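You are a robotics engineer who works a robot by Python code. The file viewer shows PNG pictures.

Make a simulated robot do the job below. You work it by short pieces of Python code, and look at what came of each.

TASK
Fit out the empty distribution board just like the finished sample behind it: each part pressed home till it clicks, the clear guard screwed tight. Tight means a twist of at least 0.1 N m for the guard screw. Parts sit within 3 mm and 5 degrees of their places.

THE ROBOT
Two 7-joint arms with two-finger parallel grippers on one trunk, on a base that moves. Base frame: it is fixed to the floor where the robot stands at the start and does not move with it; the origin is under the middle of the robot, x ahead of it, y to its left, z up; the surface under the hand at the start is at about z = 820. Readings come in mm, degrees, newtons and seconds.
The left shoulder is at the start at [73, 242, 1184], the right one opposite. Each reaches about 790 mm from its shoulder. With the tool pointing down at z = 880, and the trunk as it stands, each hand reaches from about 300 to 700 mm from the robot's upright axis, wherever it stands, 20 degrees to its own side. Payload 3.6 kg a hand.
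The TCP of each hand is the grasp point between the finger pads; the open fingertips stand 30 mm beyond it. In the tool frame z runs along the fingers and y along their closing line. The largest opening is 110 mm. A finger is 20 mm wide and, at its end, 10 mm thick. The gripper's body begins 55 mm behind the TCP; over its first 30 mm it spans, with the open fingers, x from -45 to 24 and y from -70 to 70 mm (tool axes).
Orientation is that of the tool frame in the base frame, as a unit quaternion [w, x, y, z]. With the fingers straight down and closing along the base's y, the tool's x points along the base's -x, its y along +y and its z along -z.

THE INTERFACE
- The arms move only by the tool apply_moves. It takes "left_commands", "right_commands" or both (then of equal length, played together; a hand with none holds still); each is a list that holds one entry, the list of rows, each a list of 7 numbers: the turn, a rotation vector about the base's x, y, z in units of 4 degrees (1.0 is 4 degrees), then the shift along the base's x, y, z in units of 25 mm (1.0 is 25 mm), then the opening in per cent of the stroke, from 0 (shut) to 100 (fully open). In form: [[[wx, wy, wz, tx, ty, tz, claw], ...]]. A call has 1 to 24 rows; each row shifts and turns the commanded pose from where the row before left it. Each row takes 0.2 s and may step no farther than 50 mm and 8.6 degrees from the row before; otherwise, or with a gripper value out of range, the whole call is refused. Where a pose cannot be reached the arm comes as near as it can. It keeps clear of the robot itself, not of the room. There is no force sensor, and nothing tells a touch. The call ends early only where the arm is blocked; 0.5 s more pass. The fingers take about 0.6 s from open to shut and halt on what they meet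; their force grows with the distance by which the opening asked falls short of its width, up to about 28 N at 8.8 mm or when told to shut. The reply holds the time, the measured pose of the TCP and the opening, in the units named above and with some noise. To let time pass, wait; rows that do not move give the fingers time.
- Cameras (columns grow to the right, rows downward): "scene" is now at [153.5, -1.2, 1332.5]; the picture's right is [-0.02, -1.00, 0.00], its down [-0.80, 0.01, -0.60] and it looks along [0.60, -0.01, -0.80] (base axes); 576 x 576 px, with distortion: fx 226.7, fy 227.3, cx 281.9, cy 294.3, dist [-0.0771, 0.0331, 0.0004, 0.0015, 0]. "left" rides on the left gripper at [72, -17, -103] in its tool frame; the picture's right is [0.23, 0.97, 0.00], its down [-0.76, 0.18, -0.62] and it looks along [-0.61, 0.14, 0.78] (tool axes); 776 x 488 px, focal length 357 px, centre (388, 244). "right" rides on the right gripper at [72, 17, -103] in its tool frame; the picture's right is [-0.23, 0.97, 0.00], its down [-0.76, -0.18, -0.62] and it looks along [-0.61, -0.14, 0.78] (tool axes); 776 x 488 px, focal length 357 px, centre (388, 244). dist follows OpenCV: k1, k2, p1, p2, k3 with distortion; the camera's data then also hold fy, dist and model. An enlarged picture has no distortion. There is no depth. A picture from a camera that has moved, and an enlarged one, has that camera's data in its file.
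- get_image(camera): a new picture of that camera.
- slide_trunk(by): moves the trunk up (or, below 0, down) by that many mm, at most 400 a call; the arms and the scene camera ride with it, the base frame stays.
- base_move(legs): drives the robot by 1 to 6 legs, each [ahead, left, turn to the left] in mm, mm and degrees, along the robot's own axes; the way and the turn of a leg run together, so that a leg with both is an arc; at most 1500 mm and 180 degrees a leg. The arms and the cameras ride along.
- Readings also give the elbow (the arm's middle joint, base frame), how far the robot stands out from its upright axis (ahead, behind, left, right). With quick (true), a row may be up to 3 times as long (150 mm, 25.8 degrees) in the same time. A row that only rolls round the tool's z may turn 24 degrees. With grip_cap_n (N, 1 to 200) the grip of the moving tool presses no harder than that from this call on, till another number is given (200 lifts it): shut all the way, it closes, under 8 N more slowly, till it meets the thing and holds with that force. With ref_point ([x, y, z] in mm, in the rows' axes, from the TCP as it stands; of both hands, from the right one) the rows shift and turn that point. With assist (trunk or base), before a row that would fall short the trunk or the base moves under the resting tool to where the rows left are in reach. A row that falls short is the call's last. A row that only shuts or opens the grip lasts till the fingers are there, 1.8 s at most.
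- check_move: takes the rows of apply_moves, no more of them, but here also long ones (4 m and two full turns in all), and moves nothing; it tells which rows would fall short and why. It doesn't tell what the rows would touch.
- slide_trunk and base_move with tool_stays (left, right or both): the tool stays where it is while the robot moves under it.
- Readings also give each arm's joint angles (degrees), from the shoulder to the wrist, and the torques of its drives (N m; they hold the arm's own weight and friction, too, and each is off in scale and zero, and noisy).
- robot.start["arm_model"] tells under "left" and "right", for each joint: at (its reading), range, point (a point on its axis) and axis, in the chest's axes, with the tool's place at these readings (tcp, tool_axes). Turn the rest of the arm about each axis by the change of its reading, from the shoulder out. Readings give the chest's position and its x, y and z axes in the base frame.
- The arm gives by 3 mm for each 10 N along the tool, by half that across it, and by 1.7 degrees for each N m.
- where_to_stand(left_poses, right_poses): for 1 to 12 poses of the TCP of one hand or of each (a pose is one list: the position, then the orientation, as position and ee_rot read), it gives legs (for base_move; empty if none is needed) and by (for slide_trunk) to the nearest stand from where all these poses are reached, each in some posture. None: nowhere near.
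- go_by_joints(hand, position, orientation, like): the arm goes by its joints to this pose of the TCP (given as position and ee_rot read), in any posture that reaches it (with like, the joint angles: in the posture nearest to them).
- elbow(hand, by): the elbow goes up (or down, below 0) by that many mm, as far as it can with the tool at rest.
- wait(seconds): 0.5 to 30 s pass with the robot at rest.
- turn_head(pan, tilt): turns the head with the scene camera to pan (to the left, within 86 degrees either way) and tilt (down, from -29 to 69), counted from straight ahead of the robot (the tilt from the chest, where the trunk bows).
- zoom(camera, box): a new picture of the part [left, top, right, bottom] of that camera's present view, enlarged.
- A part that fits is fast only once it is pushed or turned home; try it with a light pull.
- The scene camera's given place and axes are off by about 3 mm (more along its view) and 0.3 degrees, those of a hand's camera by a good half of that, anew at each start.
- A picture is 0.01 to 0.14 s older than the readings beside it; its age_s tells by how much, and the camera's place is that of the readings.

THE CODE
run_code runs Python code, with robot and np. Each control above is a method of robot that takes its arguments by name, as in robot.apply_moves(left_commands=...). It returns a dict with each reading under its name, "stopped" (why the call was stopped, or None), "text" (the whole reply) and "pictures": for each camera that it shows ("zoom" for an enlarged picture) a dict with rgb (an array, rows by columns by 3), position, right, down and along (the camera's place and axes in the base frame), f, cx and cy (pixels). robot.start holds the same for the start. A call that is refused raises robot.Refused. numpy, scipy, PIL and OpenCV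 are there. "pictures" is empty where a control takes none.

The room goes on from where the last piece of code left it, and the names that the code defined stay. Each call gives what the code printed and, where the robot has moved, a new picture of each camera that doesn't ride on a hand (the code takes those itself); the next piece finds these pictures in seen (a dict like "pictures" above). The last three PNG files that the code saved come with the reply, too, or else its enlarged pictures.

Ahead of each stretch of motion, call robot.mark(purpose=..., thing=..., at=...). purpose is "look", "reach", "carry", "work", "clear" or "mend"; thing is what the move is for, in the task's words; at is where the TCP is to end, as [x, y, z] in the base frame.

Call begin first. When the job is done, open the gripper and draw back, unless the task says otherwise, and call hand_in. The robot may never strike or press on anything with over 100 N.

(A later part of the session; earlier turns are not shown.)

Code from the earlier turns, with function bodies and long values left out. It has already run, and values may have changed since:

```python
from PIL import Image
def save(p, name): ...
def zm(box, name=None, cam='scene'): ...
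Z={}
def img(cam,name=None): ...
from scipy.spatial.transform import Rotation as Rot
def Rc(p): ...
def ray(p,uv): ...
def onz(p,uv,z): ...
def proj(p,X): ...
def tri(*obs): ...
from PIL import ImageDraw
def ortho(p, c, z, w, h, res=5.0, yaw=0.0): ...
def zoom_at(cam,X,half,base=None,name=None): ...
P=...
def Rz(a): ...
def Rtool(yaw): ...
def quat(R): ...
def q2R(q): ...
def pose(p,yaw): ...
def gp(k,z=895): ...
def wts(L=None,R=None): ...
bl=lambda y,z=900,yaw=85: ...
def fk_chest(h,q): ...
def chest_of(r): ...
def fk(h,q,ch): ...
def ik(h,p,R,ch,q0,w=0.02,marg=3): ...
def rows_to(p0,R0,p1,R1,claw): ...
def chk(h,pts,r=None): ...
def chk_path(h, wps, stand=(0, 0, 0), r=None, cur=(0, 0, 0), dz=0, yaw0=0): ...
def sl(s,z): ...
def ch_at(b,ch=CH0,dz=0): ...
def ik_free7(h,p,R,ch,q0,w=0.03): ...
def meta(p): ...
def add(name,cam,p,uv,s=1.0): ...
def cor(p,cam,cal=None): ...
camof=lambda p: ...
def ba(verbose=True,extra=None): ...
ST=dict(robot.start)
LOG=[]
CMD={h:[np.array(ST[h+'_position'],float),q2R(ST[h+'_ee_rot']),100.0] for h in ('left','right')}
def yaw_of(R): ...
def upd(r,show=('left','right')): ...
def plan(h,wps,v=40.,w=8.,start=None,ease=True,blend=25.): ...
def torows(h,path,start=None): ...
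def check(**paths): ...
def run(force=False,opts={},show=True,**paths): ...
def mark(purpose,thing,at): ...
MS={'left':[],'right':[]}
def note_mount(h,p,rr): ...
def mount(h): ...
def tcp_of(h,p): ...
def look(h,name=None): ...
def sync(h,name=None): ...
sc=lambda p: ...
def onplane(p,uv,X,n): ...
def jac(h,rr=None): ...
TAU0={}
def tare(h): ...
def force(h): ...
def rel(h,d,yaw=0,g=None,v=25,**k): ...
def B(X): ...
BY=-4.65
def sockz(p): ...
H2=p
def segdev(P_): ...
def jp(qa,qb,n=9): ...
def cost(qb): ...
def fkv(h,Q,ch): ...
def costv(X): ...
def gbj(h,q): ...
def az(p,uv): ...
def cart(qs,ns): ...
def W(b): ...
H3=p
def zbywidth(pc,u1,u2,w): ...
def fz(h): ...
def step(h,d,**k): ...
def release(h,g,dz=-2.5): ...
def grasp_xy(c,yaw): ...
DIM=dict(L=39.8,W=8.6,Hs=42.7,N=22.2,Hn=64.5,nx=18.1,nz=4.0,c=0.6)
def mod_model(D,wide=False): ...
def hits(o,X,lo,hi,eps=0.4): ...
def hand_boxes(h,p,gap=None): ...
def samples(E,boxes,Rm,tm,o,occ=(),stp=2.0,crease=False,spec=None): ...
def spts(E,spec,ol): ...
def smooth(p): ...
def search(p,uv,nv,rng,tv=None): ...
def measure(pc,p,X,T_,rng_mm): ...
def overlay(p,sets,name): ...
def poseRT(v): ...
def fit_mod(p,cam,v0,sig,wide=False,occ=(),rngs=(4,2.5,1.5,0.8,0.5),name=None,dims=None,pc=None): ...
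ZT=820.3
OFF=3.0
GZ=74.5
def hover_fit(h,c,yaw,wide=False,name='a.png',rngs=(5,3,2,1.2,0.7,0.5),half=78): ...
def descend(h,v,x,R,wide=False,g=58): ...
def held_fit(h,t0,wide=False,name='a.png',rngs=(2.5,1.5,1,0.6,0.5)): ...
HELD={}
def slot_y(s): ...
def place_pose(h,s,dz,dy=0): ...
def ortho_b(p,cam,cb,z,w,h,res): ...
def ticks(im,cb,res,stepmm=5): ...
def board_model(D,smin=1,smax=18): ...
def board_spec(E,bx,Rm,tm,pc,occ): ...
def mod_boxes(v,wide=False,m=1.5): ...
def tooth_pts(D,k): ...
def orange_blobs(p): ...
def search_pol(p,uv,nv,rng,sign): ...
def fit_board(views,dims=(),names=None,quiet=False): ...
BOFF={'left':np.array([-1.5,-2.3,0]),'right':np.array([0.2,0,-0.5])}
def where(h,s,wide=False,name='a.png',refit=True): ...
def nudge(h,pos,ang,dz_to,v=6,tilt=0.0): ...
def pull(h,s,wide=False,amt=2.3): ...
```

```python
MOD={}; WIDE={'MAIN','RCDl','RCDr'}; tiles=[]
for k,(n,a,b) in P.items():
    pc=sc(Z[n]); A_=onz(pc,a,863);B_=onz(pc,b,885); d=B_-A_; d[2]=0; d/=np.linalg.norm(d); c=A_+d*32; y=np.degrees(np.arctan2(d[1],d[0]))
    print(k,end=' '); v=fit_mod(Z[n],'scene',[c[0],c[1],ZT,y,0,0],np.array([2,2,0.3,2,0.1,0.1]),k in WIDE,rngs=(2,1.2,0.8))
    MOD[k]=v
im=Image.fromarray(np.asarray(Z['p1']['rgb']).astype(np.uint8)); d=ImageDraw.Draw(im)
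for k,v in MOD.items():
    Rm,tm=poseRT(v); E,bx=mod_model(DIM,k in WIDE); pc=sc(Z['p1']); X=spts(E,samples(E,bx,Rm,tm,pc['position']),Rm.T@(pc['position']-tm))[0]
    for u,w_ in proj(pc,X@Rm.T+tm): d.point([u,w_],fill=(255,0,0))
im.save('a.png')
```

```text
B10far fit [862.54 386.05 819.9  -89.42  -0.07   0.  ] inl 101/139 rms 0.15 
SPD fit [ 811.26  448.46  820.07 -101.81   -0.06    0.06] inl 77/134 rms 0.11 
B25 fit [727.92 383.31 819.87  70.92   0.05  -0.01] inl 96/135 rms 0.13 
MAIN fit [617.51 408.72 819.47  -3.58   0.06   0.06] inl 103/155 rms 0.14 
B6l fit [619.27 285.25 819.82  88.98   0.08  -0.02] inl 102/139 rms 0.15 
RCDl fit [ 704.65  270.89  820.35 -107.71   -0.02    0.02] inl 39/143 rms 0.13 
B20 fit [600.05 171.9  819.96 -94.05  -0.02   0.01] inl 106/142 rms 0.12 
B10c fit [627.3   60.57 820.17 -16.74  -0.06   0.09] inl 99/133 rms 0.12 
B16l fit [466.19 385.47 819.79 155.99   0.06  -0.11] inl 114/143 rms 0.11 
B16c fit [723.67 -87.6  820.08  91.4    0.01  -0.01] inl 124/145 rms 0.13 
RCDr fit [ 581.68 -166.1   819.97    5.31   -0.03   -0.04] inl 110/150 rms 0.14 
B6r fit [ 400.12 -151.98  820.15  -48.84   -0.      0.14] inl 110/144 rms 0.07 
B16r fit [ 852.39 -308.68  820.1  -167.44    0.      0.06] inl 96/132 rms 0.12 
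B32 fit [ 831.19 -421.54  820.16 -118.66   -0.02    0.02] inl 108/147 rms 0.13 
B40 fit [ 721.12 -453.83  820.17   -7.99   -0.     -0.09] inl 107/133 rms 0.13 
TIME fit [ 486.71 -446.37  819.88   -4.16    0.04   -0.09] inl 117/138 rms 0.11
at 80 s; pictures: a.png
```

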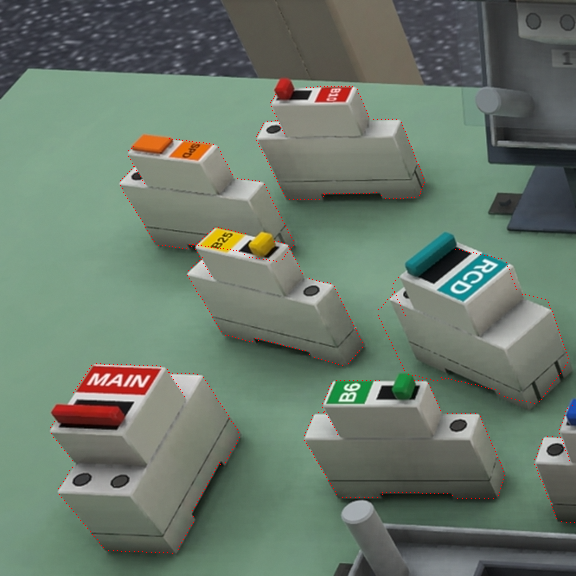

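```python
lab=onz(sc(Z['p1']),(473,277),885); tog=onz(sc(Z['p1']),(430,252),892); d=lab-tog; y=np.degrees(np.arctan2(d[1],d[0])); c=lab-12*Rz(y)[:,0]
MOD['RCDl']=fit_mod(Z['p1'],'scene',[c[0],c[1],ZT,y,0,0],np.array([4,4,0.3,4,0.1,0.1]),True,rngs=(4,2,1.2,0.8))
ZSEAT=827.1
def hover_pose(k,z=932):
    v=MOD[k]; return v[:3]*[1,1,0]+Rz(v[3])@np.array([0,0 if k in WIDE else OFF,z])
def turn_to(h,yaw_target,prefer=None):
    d=(yaw_target-yaw_of(CMD[h][1])+180)%360-180
    if prefer is not None and np.sign(d)!=np.sign(prefer): d+=360*np.sign(prefer)
    return d
def level(h):
    # keep the commanded tilt that makes the tool truly upright
    return CMD[h][1]
def leave_to(h,k,thing,prefer=None,via=(),zt=965,w=8):
    c=CMD[h][0].copy(); hp=hover_pose(k); dy=turn_to(h,MOD[k][3]-90,prefer)
    mark('reach',thing,hp*[1,1,0]+[0,0,894.5])
    wps=[(c*[1,1,0]+[0,0,950],None,None)]; pts=[np.array(p_,float) for p_ in via]+[hp*[1,1,0]+[0,0,zt]]
    L=np.linalg.norm(np.diff(np.array([wps[0][0]]+pts),axis=0),axis=1)
    wps+=[(p_,('z',dy*l/L.sum()),60) for p_,l in zip(pts,L)]+[(hp,Rtool(MOD[k][3]-90),None)]
    return plan(h,wps,w=w)
mark('clear','blank module',W([0,-153,950]))
release('left',58)
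run(left=leave_to('left','B10c','B10 breaker'))
v,x,R=hover_fit('left',MOD['B10c'],MOD['B10c'][3],name='a.png')
vT,xT,RT_=hover_fit('right',MOD['TIME'],MOD['TIME'][3],name='b.png')
```

```text
fit [ 707.02  268.    819.95 -120.08    0.01    0.09] inl 90/140 rms 0.13 
left t 83.3 [628.7  63.6 932.2] err [0.54 0.15 0.2 ] yaw -106.83 roterr [ 0.25  0.04 -0.09] gap 59.9 
   q [  82.    4.  -76.   70.  110. -118.   -4.] tau [16.11 -1.01  5.88  2.02  0.02  0.    0.06]
fit [625.49  59.32 819.23 -16.6   -0.06  -0.03] inl 133/141 rms 0.07 
  in tool [ -5.66  -0.31 111.64] dyaw 0.16
fit [ 487.06 -447.06  818.39   -4.      0.04   -0.1 ] inl 141/148 rms 0.08 
  in tool [ -1.34  -0.28 125.47] dyaw 0.01
at 83 s; pictures: scene, a.png, b.png
```

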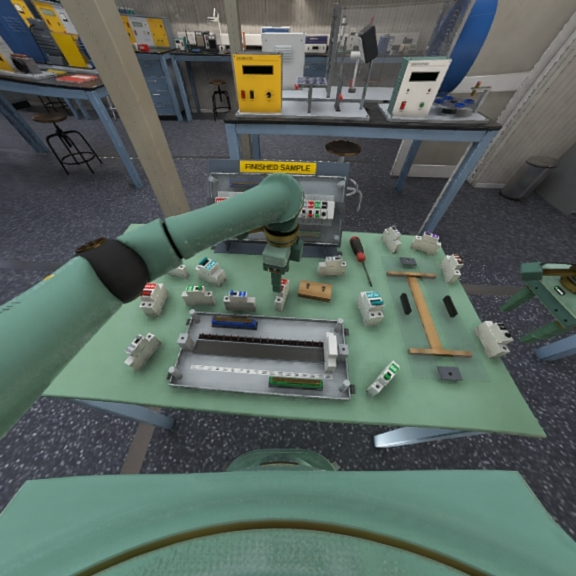

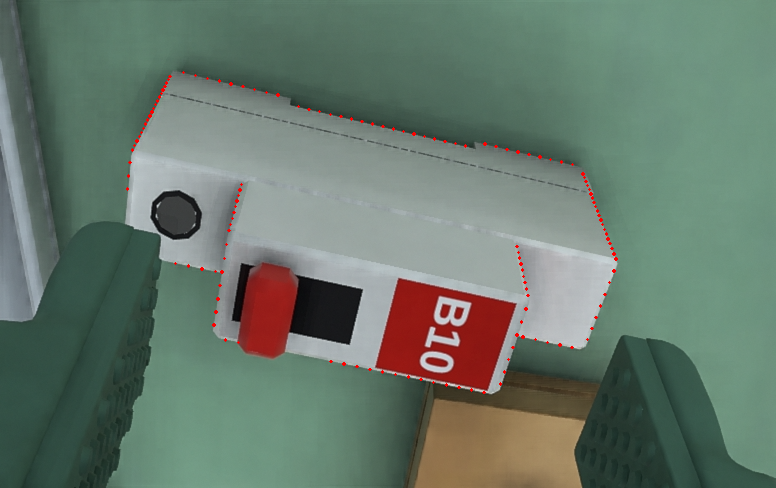

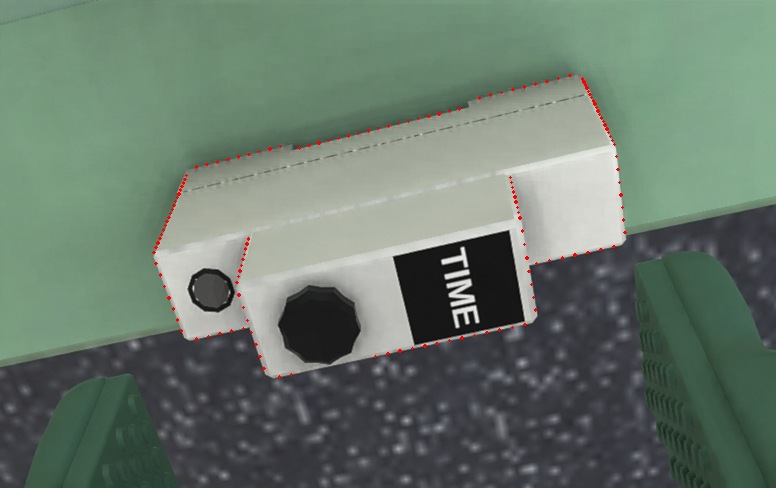

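```python
zz=zoom_at('right',[MOD['TIME'][0],MOD['TIME'][1],ZT+38],78); pc=cor(meta(zz),'right'); x,R=tcp_of('right',zz)
a,b=zbywidth(pc,(135,376),(637,263),ST['right_finger_gap']+1.9); print(R.T@(a-x),R.T@(b-x))
print(mount('right')[0],mount('left')[0],len(MS['right']),len(MS['left']))
mark('reach','TIME module',[487,-444,894.5])
descend('right',vT,xT,RT_)
v,x,R=hover_fit('right',vT,vT[3],name='a.png',rngs=(2,1.2,0.7,0.5),half=95)
```

```text
[  9.67 -32.61  31.91] [10.18 34.89 31.96]
[  72.88   17.41 -102.95] [  72.38  -17.2  -103.37] 17 35
fit [ 487.45 -446.86  819.46   -4.06    0.01   -0.06] inl 94/110 rms 0.08 
  in tool [-2.29  1.05 74.8 ] dyaw -0.04
at 85 s; pictures: scene, a.png
```

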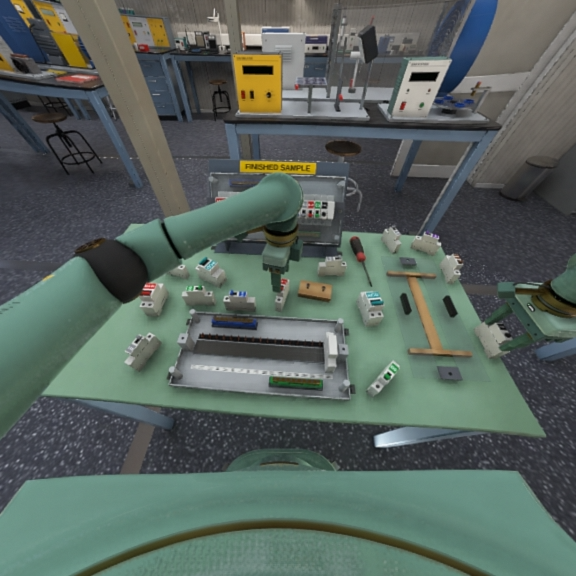

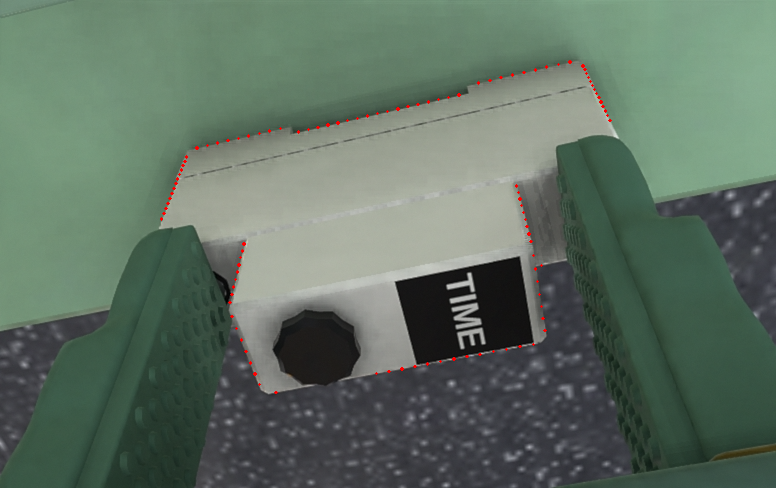

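```python
FO={'left':np.array([-0.4,0.25,0.3]),'right':np.array([0.8,1.0,2.0])}
def descend(h,v,x,R,wide=False,g=58):
    Rg=Rtool(v[3]-90); tgt=v[:3]-Rg@(np.array([0 if wide else -OFF,0,GZ])+FO[h]); d=tgt-x
    Rn=Rot.from_matrix(Rg@R.T).as_matrix()@CMD[h][1]
    c=CMD[h][0]; run(**{h:plan(h,[(c+[d[0],d[1],min(-8,d[2]*0.3)],Rn,g),(c+d,None,None)],v=14,blend=0)},show=False)
def grip(h,v,x,R,wide=False,dz=0):
    if dz: run(**{h:[(CMD[h][0]+[0,0,dz],CMD[h][1],CMD[h][2])]},show=False)
    run(**{h:plan(h,[(None,None,0)])},show=False); t=R.T@(v[:3]-x); t[1]=FO[h][1]; t[2]+=dz
    print('gap',ST[h+'_finger_gap']); assert 42<ST[h+'_finger_gap']<46
    HELD[h]=held_fit(h,t,wide,None)
def place_pose(h,s,dz,dy=0):
    t,Rr=HELD[h]; Rt=Rtool(BY-90); return W([0,slot_y(s)+dy,ZSEAT+dz])+BOFF[h]*[1,1,0]-Rt@t,Rt
def carry_path(h,s,prefer=None,via=(),zt=988,w=8,start=None):
    c=CMD[h][0].copy(); g,Rt=place_pose(h,s,21,3.0); g1,_=place_pose(h,s,zt-ZSEAT-75,10); g2,_=place_pose(h,s,50,7)
    dy=turn_to(h,BY-90,prefer); wps=[(c*[1,1,0]+[0,0,zt-8],None,None)]; pts=[np.array(p_,float) for p_ in via]+[g1]
    L=np.linalg.norm(np.diff(np.array([wps[0][0]]+pts),axis=0),axis=1)
    wps+=[(p_,('z',dy*l/L.sum()),None) for p_,l in zip(pts,L)]+[(g2,Rt,None),(g,None,None)]
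    return plan(h,wps,blend=14,w=w)
def carry(h,s,thing,**k):
    mark('carry',thing,place_pose(h,s,0)[0]); opts=k.pop('opts',{}); run(opts=opts,**{h:carry_path(h,s,**k)})
grip('right',v,x,R,dz=1.2)
carry('right',17,'TIME module')
pos,ang=where('right',17); p=img('right','b.png')
```

```text
gap 44.0
fit [ 487.27 -446.49  819.12   -4.08    0.08   -0.32] inl 77/89 rms 0.07 
  held: in tool [-1.94  0.8  75.58] rot [ 0.1  -0.52  0.05]
right t 90.2 [458.4 -22.1 922.3] err [-3.19 -1.68 -1.38] yaw -94.62 roterr [-0.16  0.17  0.03] gap 44.0 
   q [  84.   32.  -89.  125. -141.  112.  -29.] tau [13.95  1.34  7.41  2.61  0.05 -0.03 -0.18]
fit [460.06 -23.38 846.77  -4.51   0.02  -0.59] inl 78/89 rms 0.08 
board [-0.86  0.07 -1.45 -0.1   0.01 -0.02] lines 110/110 rms 0.02 teeth [14, 15, 16] rms 0.16
  MODULE vs slot 17 [-0.98  1.87 21.11] yaw,pitch,roll [ 0.24  0.01 -0.56] | in tool [-1.89  0.87 75.64]
at 90 s; pictures: scene, a.png, b.png
```

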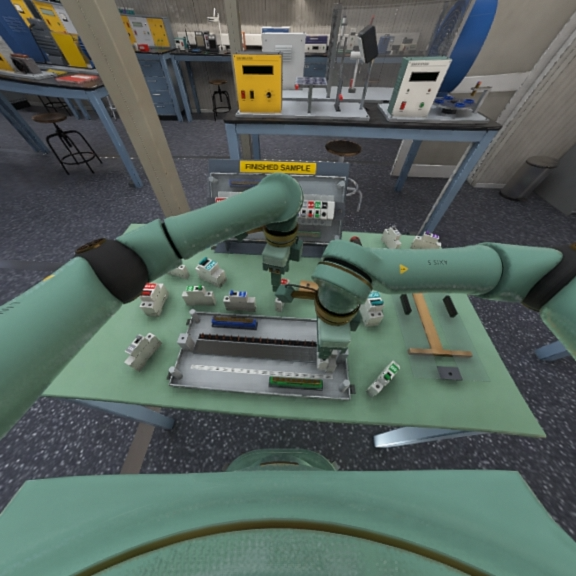

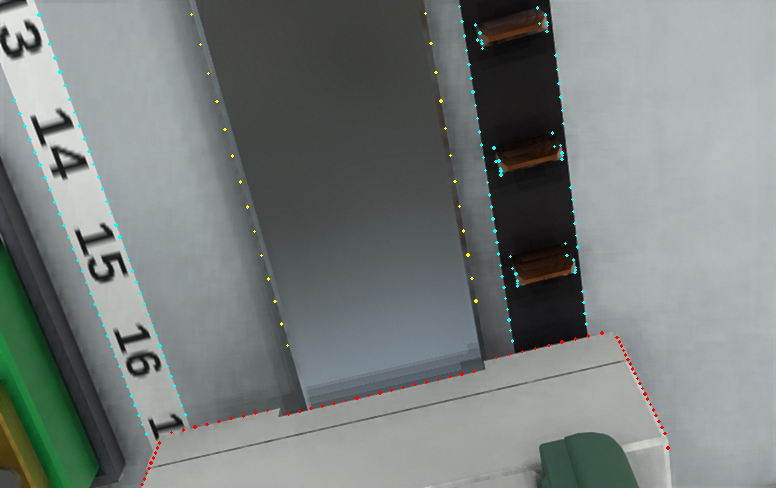

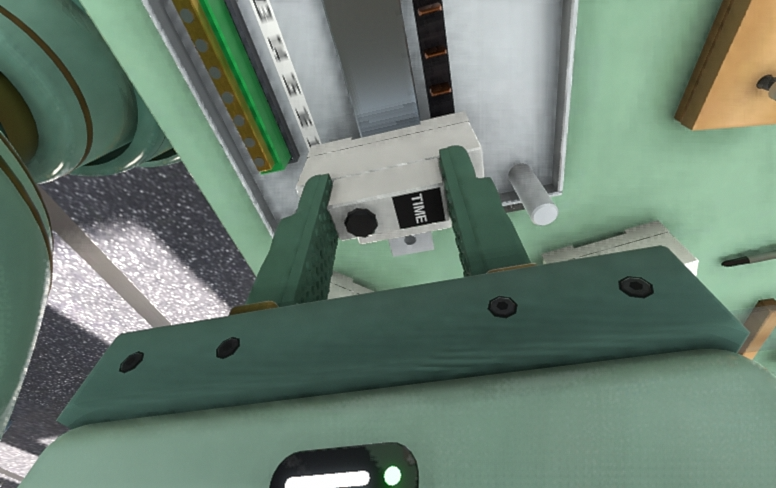

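```python
import io, contextlib
def wq(h,s,wide,name=None,tag=''):
    b=io.StringIO()
    with contextlib.redirect_stdout(b): pos,ang=where(h,s,wide,name)
    L=b.getvalue().splitlines(); a,c=map(int,L[0].split('inl ')[1].split()[0].split('/'))
    print(tag,pos,ang,'| mod %d/%d'%(a,c),L[1].split('] ',1)[1],'| F',fz(h) if h in TAU0 else '')
    assert a>0.55*c and 'teeth []' not in L[1]
    return pos,ang
def press_pull(h,s,wide,press=9.0):
    run(**{h:plan(h,[(CMD[h][0]+[0,0,-press],None,None)],v=3,ease=False)},show=False)
    pos,ang=wq(h,s,wide,None,'pressed'); F=fz(h); z0=pos[2]
    assert pos[2]<0.8,'not down'
    rel(h,[0,0,-F[2]/2.65+2.8],v=4,show=False); pos,ang=wq(h,s,wide,'a.png','pulled '); F=fz(h)
    if pos[2]-z0<0.4 and F[2]<4:
        rel(h,[0,0,(6-F[2])/2.65],show=False); pos,ang=wq(h,s,wide,'a.png','pulled ')
    ok=pos[2]-z0<0.4; print('HOLDS' if ok else 'CAME FREE'); return ok,pos,ang
def seat(h,s,thing,pos,ang,wide=False):
    nudge(h,pos-[0,0.15,0],ang,10.5,tilt=0.5); tare(h); pos,ang=wq(h,s,wide,None,'above  ')
    if max(abs(pos[0]),abs(pos[1]))>1.1:
        nudge(h,pos,ang,9.5); tare(h); pos,ang=wq(h,s,wide,None,'above  ')
    mark('work',thing,place_pose(h,s,0)[0])
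    d=Rz(BY)@np.array([-pos[0],-pos[1],0]); c=CMD[h][0]
    run(**{h:plan(h,[(c+d+[0,0,-1.2],None,None),(c+d+[0,0,-pos[2]-1],None,None)],v=3,blend=0,ease=False)},show=False)
    pos,ang=wq(h,s,wide,'a.png','on rail')
    assert pos[2]<2.2,'caught'
    return press_pull(h,s,wide)
ok,pos,ang=seat('right',17,'TIME module',pos,ang)
```

```text
above   [ 1.16  0.78 11.42] [ 0.24  0.05 -0.01] | mod 79/89 lines 99/99 rms 0.02 teeth [14, 15, 16] rms 0.16 | F [0. 0. 0.]
above   [ 0.67 -0.19  9.02] [-0.23  0.04  0.  ] | mod 79/89 lines 96/96 rms 0.03 teeth [14, 15, 16] rms 0.16 | F [0. 0. 0.]
on rail [-0.31  0.43  0.3 ] [-0.25  0.03 -0.14] | mod 77/90 lines 89/89 rms 0.02 teeth [14, 15, 16] rms 0.17 | F [-0.48  0.82 -4.47]
pressed [ 0.01  0.03 -0.68] [-0.26  0.02 -0.31] | mod 78/90 lines 87/87 rms 0.02 teeth [14, 15, 16] rms 0.15 | F [ -0.44   4.7  -24.35]
pulled  [-0.01  0.05 -0.54] [-0.26  0.07 -0.34] | mod 82/90 lines 87/87 rms 0.02 teeth [14, 15, 16] rms 0.16 | F [-1.46 -0.89 11.25]
HOLDS
at 95 s; pictures: scene, a.png
```

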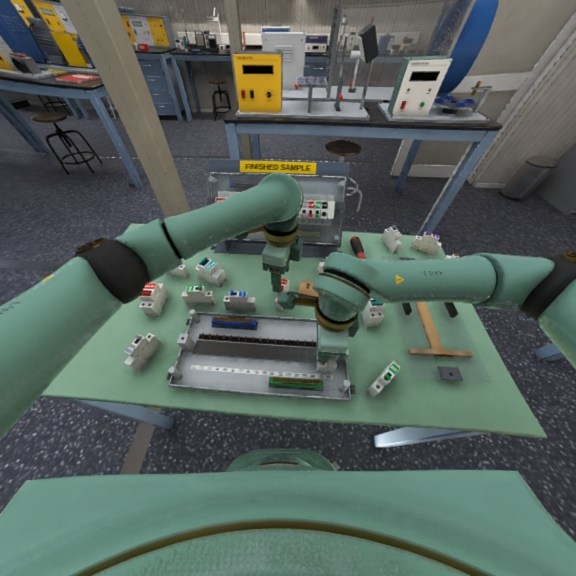

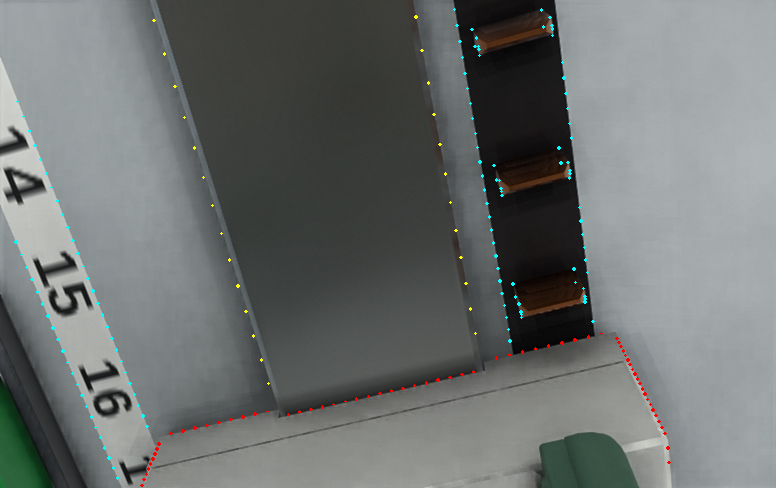

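```python
hp=hover_pose('B6r'); Rg=Rtool(MOD['B6r'][3]-90); c=CMD['right'][0]
for zh,dx in ((932,0),(925,0),(932,15)):
    pth=plan('right',[(c*[1,1,0]+[0,0,945],None,None),(hp*[1,1,0]+[35,0,945],Rg,60),(hp*[1,1,0]+[dx,0,zh],None,None),(hp*[1,1,0]+[0,0,915],None,None),(hp*[1,1,0]+[0,0,895],None,None),(hp*[1,1,0]+[0,0,915],None,None),(hp*[1,1,0]+[50,0,985],None,None)],v=20,blend=0)
    print(zh,dx,check(right=pth))
for z in (895,915,932,960):
    q,e=ik('right',hp*[1,1,0]+[0,0,z],Rg,chest_of(ST),np.array(ST['right_joint angles']),marg=0); print(z,q,e)
```

```text
932 0 every row is in reach
925 0 every row is in reach
932 15 every row is in reach
895 [  70.36   61.06  -84.88  142.22 -148.09  107.62    5.32] 0.006344761152358064
915 [  73.07   61.42  -83.13  143.74 -145.26  110.15    4.74] 0.00613332356476406
932 [  74.49   61.24  -80.39  144.   -142.8   112.99    3.25] 3.1947886604585873
960 [  77.03   60.68  -75.83  144.   -138.82  117.87    0.76] 8.041652780932933
at 95 s; pictures: scene
```

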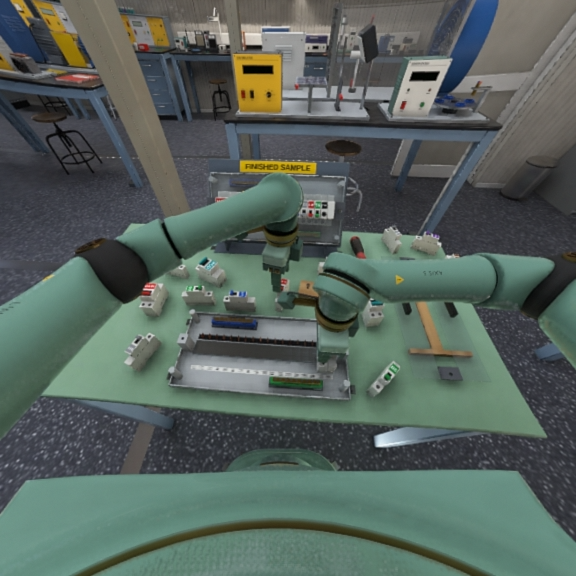

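```python
mark('clear','TIME module',W([0,-135,945]))
release('right',58,dz=-3.5)
c=CMD['right'][0]; mark('reach','B6 breaker',hp*[1,1,0]+[0,0,894.5])
run(right=plan('right',[(c*[1,1,0]+[0,0,948],None,None),(hp*[1,1,0]+[25,10,948],Rg,60),(hp*[1,1,0]+[0,0,928],None,None)],blend=14))
print(ST['chest position'],ST['trunk travel left (down, up)'],ST['left_position'])
v,x,R=hover_fit('right',MOD['B6r'],MOD['B6r'][3],name='a.png')
```

```text
NOT RUN: right hand would fall short: row 9 (row 9: joint 4 at its end (1 is at the shoulder); short by 7.0 mm and 0.0 degrees; the last pose is in reach with the trunk moved by 50.0 mm; with assist the robot looks for a place from which the rows are in reach)
Traceback (most recent call last):
  File "code87", line 4, in <module>
    run(right=plan('right',[(c*[1,1,0]+[0,0,948],None,None),(hp*[1,1,0]+[25,10,948],Rg,60),(hp*[1,1,0]+[0,0,928],None,None)],blend=14))
    ~~~^^^^^^^^^^^^^^^^^^^^^^^^^^^^^^^^^^^^^^^^^^^^^^^^^^^^^^^^^^^^^^^^^^^^^^^^^^^^^^^^^^^^^^^^^^^^^^^^^^^^^^^^^^^^^^^^^^^^^^^^^^^^^^^^
  File "code18", line 56, in run
    print('NOT RUN:',t); raise RuntimeError('out of reach')
                         ^^^^^^^^^^^^^^^^^^^^^^^^^^^^^^^^^^
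RuntimeError: out of reach
at 95 s; pictures: scene
```

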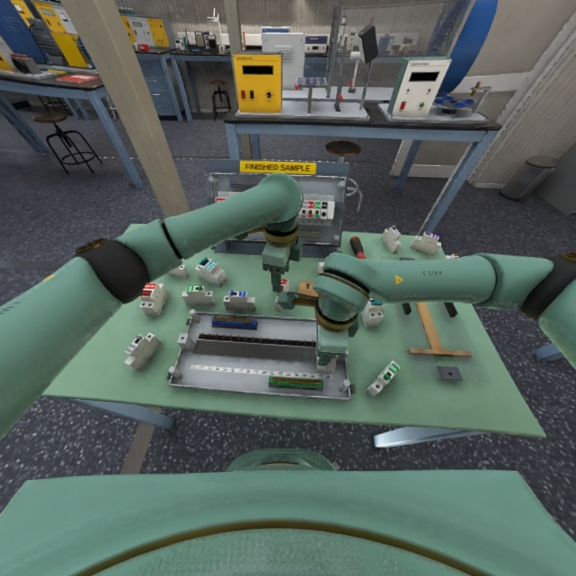

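```python
mark('clear','TIME module',CMD['right'][0]+[0,0,50])
r=robot.slide_trunk(by=50,tool_stays='left'); CMD['right'][0]=CMD['right'][0]+[0,0,50]; upd(r); print(ST['chest position'],ST['chest axes'])
for h in ('left','right'): sync(h)
```

```text
left t 96.9 [629.9  63.5 931.8] err [ 1.74  0.05 -0.2 ] yaw -106.83 roterr [-0.21  0.28 -0.09] gap 59.9 
   q [  74.    1.  -75.   62.  101. -112.  -13.] tau [16.97 -1.24  4.38  2.83  0.06 -0.08  0.06]
right t 96.9 [460.3 -23.  948.8] err [-0.24  0.03 -1.81] yaw -95.03 roterr [-0.06 -0.39  0.1 ] gap 58.2 
   q [  88.   31. -100.  121. -133.   97.  -23.] tau [13.67  1.09  7.38  2.3  -0.03 -0.01 -0.13]
[138.2, 70.4, 1237.4] [[0.9944, 0.0001, -0.106], [-0.0001, 1.0, 0.0001], [0.106, -0.0001, 0.9944]]
left true [628.34  64.34 932.39] yaw -106.77 tilt [-0.16 -0.21] minus cmd [0.18 0.9  0.39] [-0.21  0.16 -0.03]
right true [459.51 -24.2  949.77] yaw -94.99 tilt [0.42 0.28] minus cmd [-1.03 -1.18 -0.84] [-0.   -0.4   0.14]
at 97 s; pictures: scene
```

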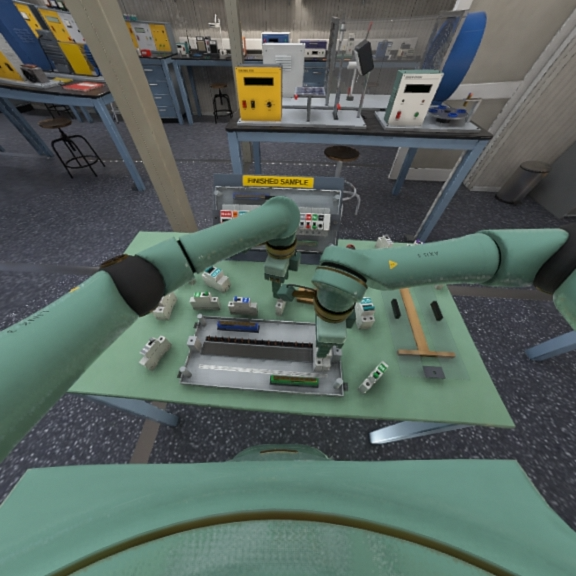

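```python
mark('reach','B6 breaker',hp*[1,1,0]+[0,0,894.5])
run(right=plan('right',[(hp*[1,1,0]+[8,5,950],Rg,60),(hp*[1,1,0]+[0,0,930],None,None)],blend=14))
def fitq(h,c,yaw,wide,name,**k):
    b=io.StringIO()
    with contextlib.redirect_stdout(b): out=hover_fit(h,c,yaw,wide,name,**k)
    t=b.getvalue(); a,n=map(int,t.split('inl ')[1].split()[0].split('/')); print(t.replace('\n',' '))
    assert a>0.6*n,'module not where expected'
    return out
def approach(h,k):
    wide=k in WIDE
    v,x,R=fitq(h,MOD[k],MOD[k][3],wide,'a.png')
    descend(h,v,x,R,wide)
    v,x,R=fitq(h,v,v[3],wide,'b.png',rngs=(2,1.2,0.7,0.5),half=95)
    e=R.T@(v[:3]-x)-FO[h]-[0 if wide else -OFF,0,GZ]; print('   grasp error',e)
    return v,x,R,e
v,x,R,e=approach('right','B6r')
```

```text
right t 98.9 [ 400.5 -149.6  929.7] err [-1.88  0.4  -0.3 ] yaw -138.78 roterr [ 0.04 -0.11  0.06] gap 59.6 
   q [  78.   60.  -99.  138. -144.   97.   10.] tau [10.1   2.13  5.74  3.48  0.02 -0.01 -0.16]
fit [ 398.99 -151.65  819.37  -49.02    0.04   -0.1 ] inl 126/141 rms 0.07    in tool [ -2.98   1.89 110.55] dyaw -0.22 
fit [ 400.32 -152.74  819.15  -49.08    0.     -0.05] inl 95/113 rms 0.07    in tool [-2.47  0.26 76.51] dyaw 0.16 
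   grasp error [-0.27 -0.74  0.01]
at 100 s; pictures: scene, a.png, b.png
```

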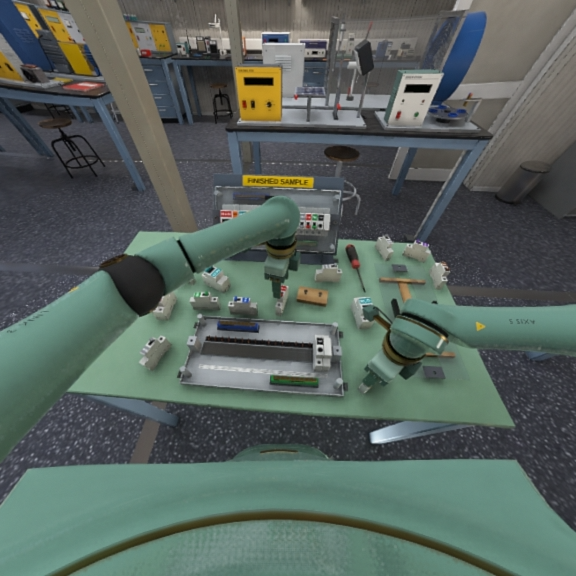

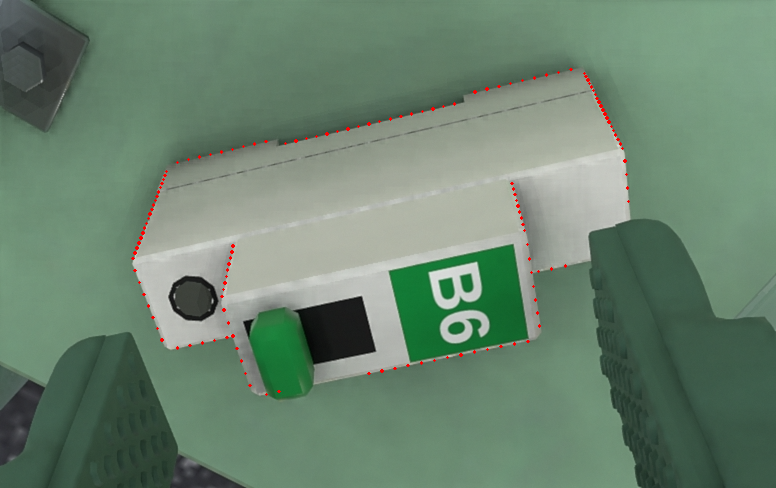

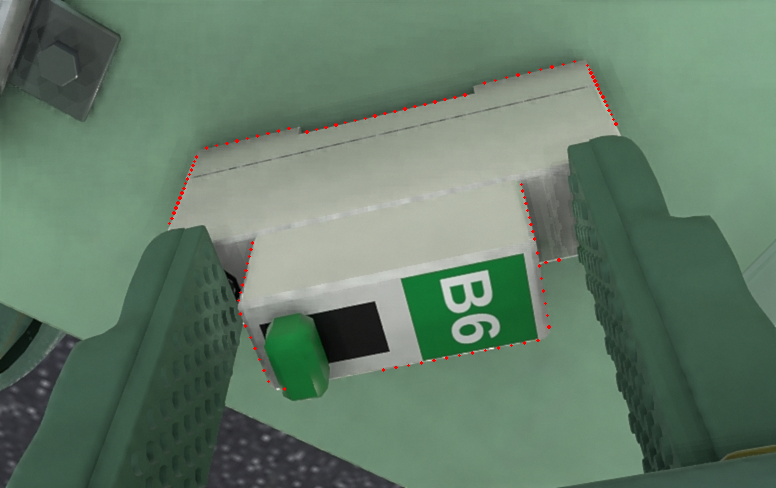

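```python
def carry_path(h,s,prefer=None,via=(),zt=988,w=8,lean=(0,0)):
    c=CMD[h][0].copy(); g,Rt=place_pose(h,s,21,3.0); g1,_=place_pose(h,s,zt-ZSEAT-75,10); g2,_=place_pose(h,s,50,7)
    dy=turn_to(h,BY-90,prefer); wps=[(c+[0,0,20],None,None),(c*[1,1,0]+[lean[0],lean[1],zt-8],None,None)]; pts=[np.array(p_,float) for p_ in via]+[g1]
    L=np.linalg.norm(np.diff(np.array([wps[1][0]]+pts),axis=0),axis=1)
    wps+=[(p_,('z',dy*l/L.sum()),None) for p_,l in zip(pts,L)]+[(g2,Rt,None),(g,None,None)]
    return plan(h,wps,blend=14,w=w)
def press_pull(h,s,wide,press=9.0):
    run(**{h:plan(h,[(CMD[h][0]+[0,0,-press],None,None)],v=3,ease=False)},show=False)
    pos,ang=wq(h,s,wide,None,'pressed'); F=fz(h); z0=pos[2]
    assert pos[2]<0.5,'not down'
    rel(h,[0,0,-F[2]/2.8+2.6],v=4,show=False); pos,ang=wq(h,s,wide,'a.png','pulled '); F=fz(h)
    if pos[2]-z0<0.4 and F[2]<4:
        rel(h,[0,0,(6.5-F[2])/2.8],show=False); pos,ang=wq(h,s,wide,'a.png','pulled ')
    ok=pos[2]-z0<0.4; print('HOLDS' if ok else 'CAME FREE'); return ok,pos,ang
def fit_in(h,k,s,thing,v,x,R,**kw):
    wide=k in WIDE
    grip(h,v,x,R,wide); carry(h,s,thing,**kw); tare(h)
    pos,ang=wq(h,s,wide,None,'hover  ')
    return seat(h,s,thing,pos,ang,wide)
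ok,pos,ang=fit_in('right','B6r',16,'B6 breaker',v,x,R,lean=(20,0))
```

```text
gap 44.3
fit [ 400.65 -153.36  818.64  -49.07   -0.03   -0.34] inl 83/89 rms 0.09 
  held: in tool [-2.29  0.9  76.6 ] rot [ 0.07 -0.43 -0.16]
right t 103.9 [463.6  -3.3 925.5] err [ 0.61 -1.17  0.8 ] yaw -94.62 roterr [ 0.23 -0.25  0.03] gap 44.3 
   q [  86.   27. -102.  116. -135.   95.  -22.] tau [14.12  1.08  7.27  2.57 -0.1  -0.04 -0.1 ]
hover   [ 0.88  2.64 22.4 ] [ 0.31 -0.24  0.18] | mod 78/89 lines 109/109 rms 0.02 teeth [13, 14, 15] rms 0.17 | F [0. 0. 0.]
above   [-0.18  1.16  9.71] [ 0.28 -0.34  0.21] | mod 85/89 lines 99/99 rms 0.02 teeth [13, 14, 15] rms 0.15 | F [0. 0. 0.]
above   [0.25 0.14 9.88] [-0.21 -0.23  0.31] | mod 82/89 lines 97/97 rms 0.02 teeth [13, 14, 15] rms 0.14 | F [0. 0. 0.]
on rail [0.29 0.55 1.78] [-0.12 -0.27  1.32] | mod 83/91 lines 89/89 rms 0.02 teeth [13, 14, 15] rms 0.16 | F [-0.65 -2.32 -6.61]
pressed [0.04 0.5  0.45] [-0.06 -0.17  0.36] | mod 83/89 lines 89/89 rms 0.02 teeth [13, 14, 15] rms 0.16 | F [ -0.62   0.1  -24.92]
pulled  [0.04 0.48 0.43] [-0.06 -0.18  0.36] | mod 83/89 lines 89/89 rms 0.02 teeth [13, 14, 15] rms 0.16 | F [-4.14 -5.35  5.71]
HOLDS
at 109 s; pictures: scene, a.png
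```

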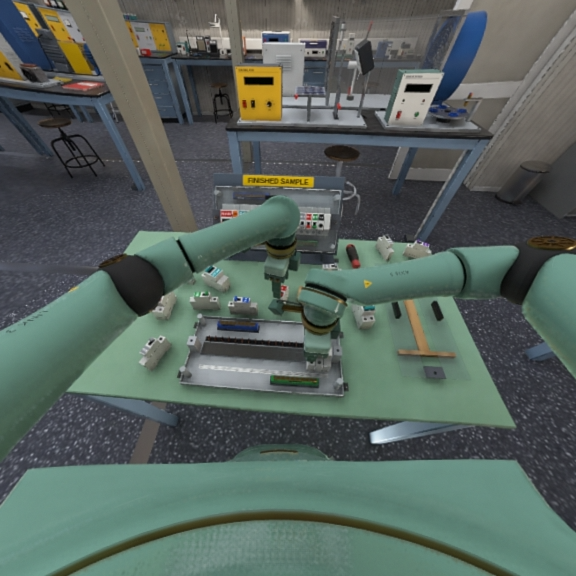

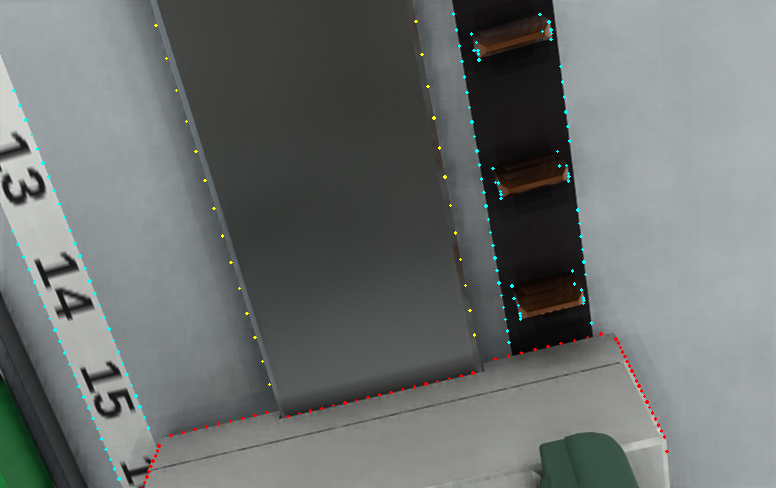

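```python
Z['a']=zm([300,150,490,270],'a.png','right')
S2=img('scene'); Z['b_']=zoom_at('scene',W([-30,-130,860]),24,S2,'b.png')
print(HELD['right'][0],ST['right_position'],LOG[-1]['right_position'])
```

```text
[-1.97  0.82 75.62] [461.7, -5.6, 902.1] [461.7, -5.6, 902.1]
at 109 s; pictures: a.png, b.png
```

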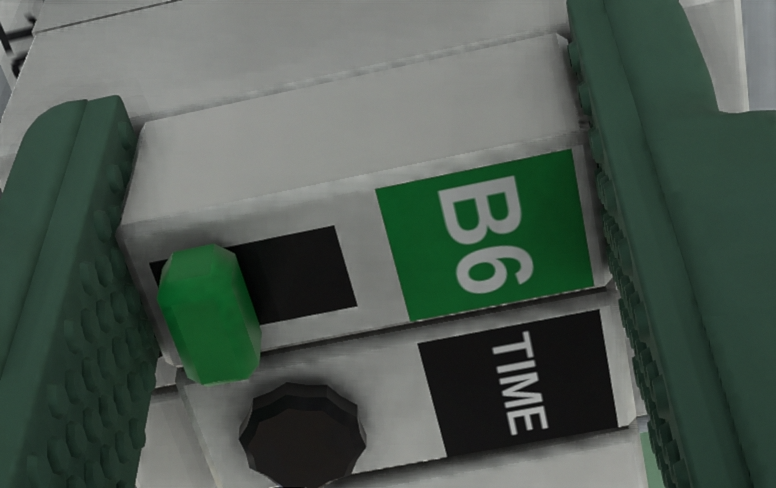

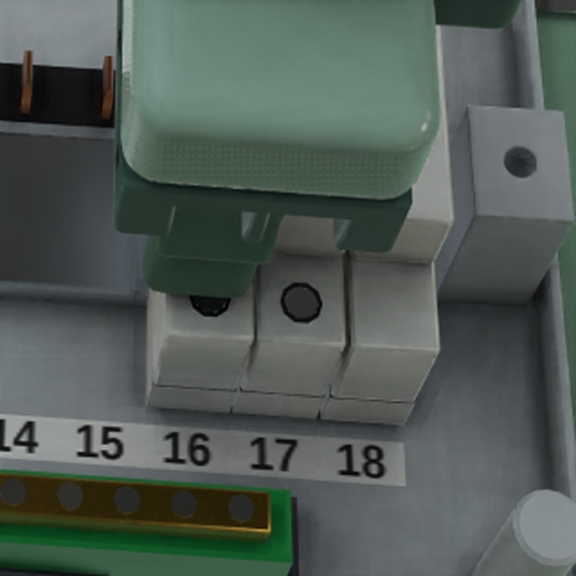

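```python
hp=hover_pose('B16c'); c=CMD['right'][0]; dy=turn_to('right',MOD['B16c'][3]-90)
for off in ([0,0,0],[-15,0,50],[-28,0,100]):
    o=np.array(off,float)
    pth=plan('right',[(c*[1,1,0]+[0,0,950]+o,None,None),(np.array([560,-140,965.])+o,('z',dy*0.4),60),(hp*[1,1,0]+[0,0,965]+o,('z',dy*0.6),60),(hp*[1,1,0]+[0,0,894]+o,None,None),(hp*[1,1,0]+[0,0,980]+o,None,None)],blend=14)
    print(off,check(right=pth))
    ch=chest_of(ST); ch=(ch[0]-o,ch[1])
    for q3 in (-60,-90,-120):
        q,e=ik_free7('right',hp*[1,1,0]+[0,0,894],Rtool(MOD['B16c'][3]-90),ch,np.array([80,10,q3,40,-140,100,-160.])); print('  ',q,e)
```

```text
[0, 0, 0] right hand would fall short: row 15, 16 (row 15: joint 7 at its end (1 is at the shoulder); short by 8.0 mm and 1.0 degrees; another posture of the arm reaches the last pose; with assist the robot looks for a place from which the rows are in reach)
   [  72.25    7.58  -60.04   37.22 -157.33  103.78  170.63] 0.0010720553617207262
   [  81.14    9.94  -89.99   37.22 -124.19   91.54  179.5 ] 0.00012735497386831134
   [  90.04    7.59 -119.94   37.22  -90.69   79.14 -177.08] 0.0014059580628253611
[-15, 0, 50] every row is in reach
   [  73.08   14.16  -60.03   53.64 -160.69  115.95  172.17] 0.0021101431274031567
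   [  85.71   17.43  -89.96   53.63 -126.14   98.02 -174.66] 0.0022411930396296696
   [  98.35   14.18 -119.89   53.64  -92.78   80.62 -169.44] 0.0036779851118865204
[-28, 0, 100] every row is in reach
   [  76.03   17.84  -60.01   62.95 -162.46  125.75  171.58] 0.002269325514157698
   [  90.69   21.57  -89.91   62.95 -126.22  103.9  -172.47] 0.003107074028351375
   [ 105.38   17.88 -119.84   62.95  -93.09   83.89 -166.48] 0.004859271722497043
at 109 s; pictures: scene
```

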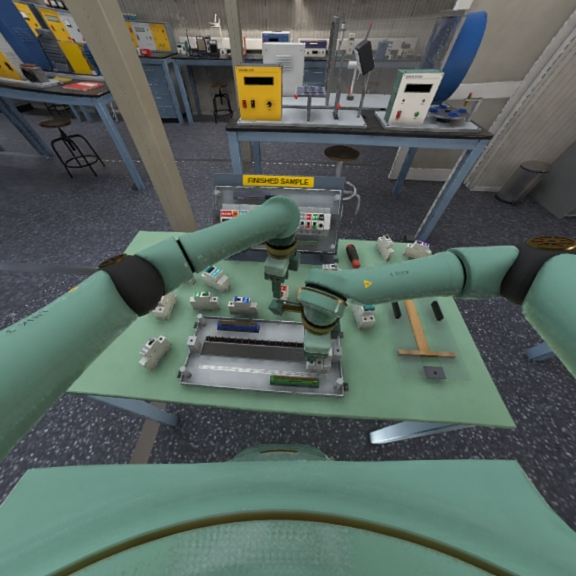

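```python
p=img('right','a.png')
def xz(p,uv):
    o,d=ray(p,uv); return [(round(o[0]+d[0]*(z-o[2])/d[2]),round(o[1]+d[1]*(z-o[2])/d[2]),z) for z in (900,820,740,600,450)]
print('left cam, trunk 0:')
for uv in [(35,170),(25,240),(20,80),(245,90),(200,108),(247,20)]: print(uv,xz(H3,uv))
print('right cam (blue socket), trunk 0:')
for uv in [(160,290),(175,285),(110,215),(65,135)]: print(uv,xz(H2,uv))
Z['a']=zm([200,420,360,576],'b.png')
```

```text
left cam, trunk 0:
(35, 170) [(301, 52, 900), (220, -1, 820), (139, -55, 740), (-2, -149, 600), (-153, -249, 450)]
(25, 240) [(287, 26, 900), (193, -51, 820), (99, -129, 740), (-65, -266, 600), (-241, -412, 450)]
(20, 80) [(308, 76, 900), (234, 44, 820), (159, 13, 740), (30, -42, 600), (-110, -101, 450)]
(245, 90) [(358, 81, 900), (331, 55, 820), (303, 29, 740), (255, -17, 600), (204, -67, 450)]
(200, 108) [(347, 76, 900), (310, 44, 820), (272, 12, 740), (206, -43, 600), (135, -103, 450)]
(247, 20) [(360, 95, 900), (334, 82, 820), (308, 69, 740), (263, 46, 600), (215, 21, 450)]
right cam (blue socket), trunk 0:
(160, 290) [(409, 157, 900), (315, 101, 820), (222, 45, 740), (58, -52, 600), (-117, -157, 450)]
(175, 285) [(419, 158, 900), (332, 102, 820), (244, 47, 740), (91, -50, 600), (-73, -154, 450)]
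(110, 215) [(420, 205, 900), (333, 177, 820), (246, 149, 740), (94, 99, 600), (-68, 47, 450)]
(65, 135) [(432, 241, 900), (352, 233, 820), (272, 226, 740), (132, 213, 600), (-18, 200, 450)]
at 109 s; pictures: a.png, b.png
```

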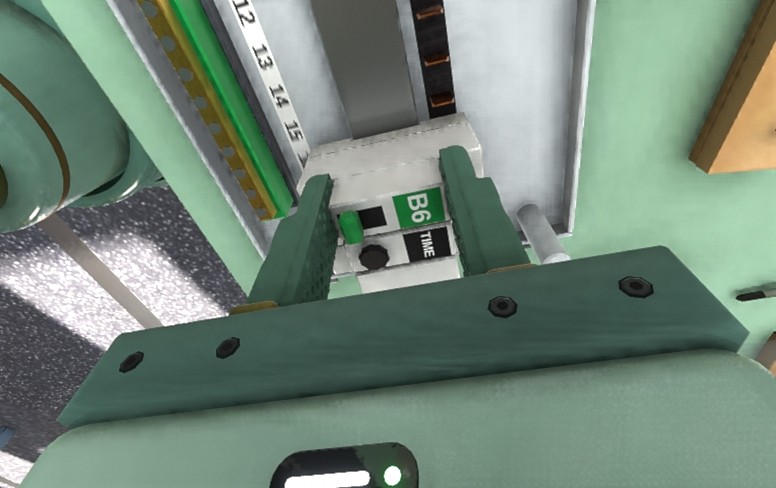

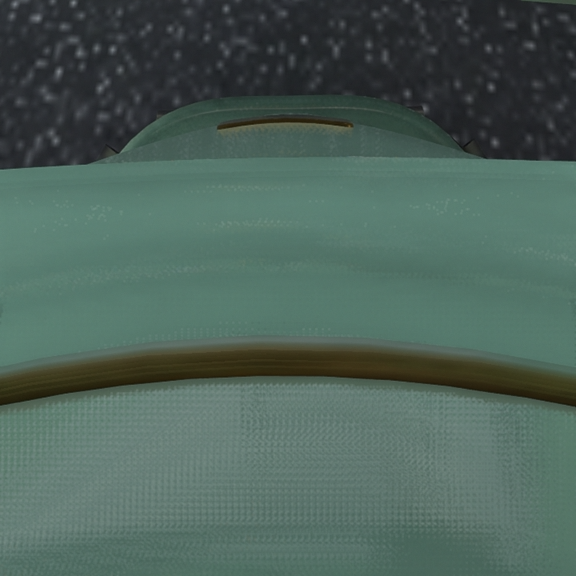

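```python
mark('clear','B6 breaker',W([0,-117,950]))
release('right',58,dz=-2.3)
c=CMD['right'][0]; dy=turn_to('right',MOD['B16c'][3]-90)
mark('reach','B16 breaker',hp*[1,1,0]+[0,0,894.5])
run(right=plan('right',[(c*[1,1,0]+[0,0,955],None,None),(np.array([540,-120,995.]),('z',dy*0.4),60),(np.array([670,-115,1005.]),('z',dy*0.4),60)],blend=14))
r=robot.slide_trunk(by=-50,tool_stays='left'); CMD['right'][0]=CMD['right'][0]+[0,0,-50]; upd(r); print(ST['chest position'])
Rg=Rtool(MOD['B16c'][3]-90)
pth=plan('right',[(hp*[1,1,0]+[0,0,952],Rg,60),(hp,None,None)],blend=14)
print(check(right=pth+plan('right',[(hp*[1,1,0]+[0,0,894],None,None),(hp*[1,1,0]+[0,0,980],None,None)],start=pth[-1])))
```

```text
right t 112.6 [ 668.3 -116.1 1002.4] err [-1.7 -1.1 -2.6] yaw -17.83 roterr [0.39 0.13 0.09] gap 59.4 
   q [ 103.   28. -109.   74. -106.   90. -145.] tau [19.08  1.19  7.11 -0.54 -0.07 -0.15 -0.11]
left t 114.1 [628.8  64.8 932.4] err [0.64 1.35 0.4 ] yaw -106.83 roterr [-0.23  0.12 -0.09] gap 59.9 
   q [  82.    4.  -75.   71.  110. -119.   -3.] tau [16.77 -0.54  5.58  1.99  0.07  0.02  0.02]
right t 114.1 [ 669.1 -114.8  954.6] err [-0.9  0.2 -0.4] yaw -17.95 roterr [ 0.48 -0.01 -0.02] gap 59.4 
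   q [ 107.   29. -111.   79. -105.   89. -141.] tau [17.38 -0.14  7.14 -1.1   0.02 -0.14 -0.18]
[154.7, 71.6, 1187.1]
every row is in reach
at 114 s; pictures: scene
```

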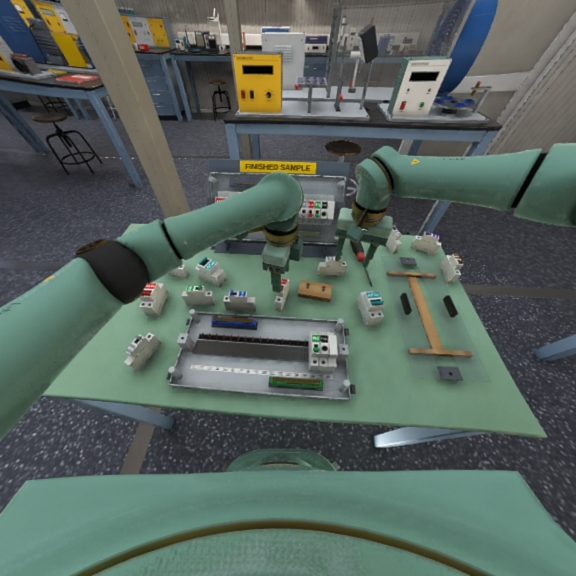

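```python
mark('reach','B10 breaker',hover_pose('B10c',894.5))
v,x,R,e=approach('left','B10c')
```

```text
fit [627.02  59.14 820.23 -16.69  -0.07   0.04] inl 132/141 rms 0.07    in tool [ -5.16  -0.23 112.64] dyaw 0.14 
fit [626.95  59.01 819.46 -16.59  -0.04  -0.04] inl 93/109 rms 0.09    in tool [-2.53 -0.97 73.88] dyaw 0.16 
   grasp error [ 0.87 -1.22 -0.92]
at 115 s; pictures: scene, a.png, b.png
```

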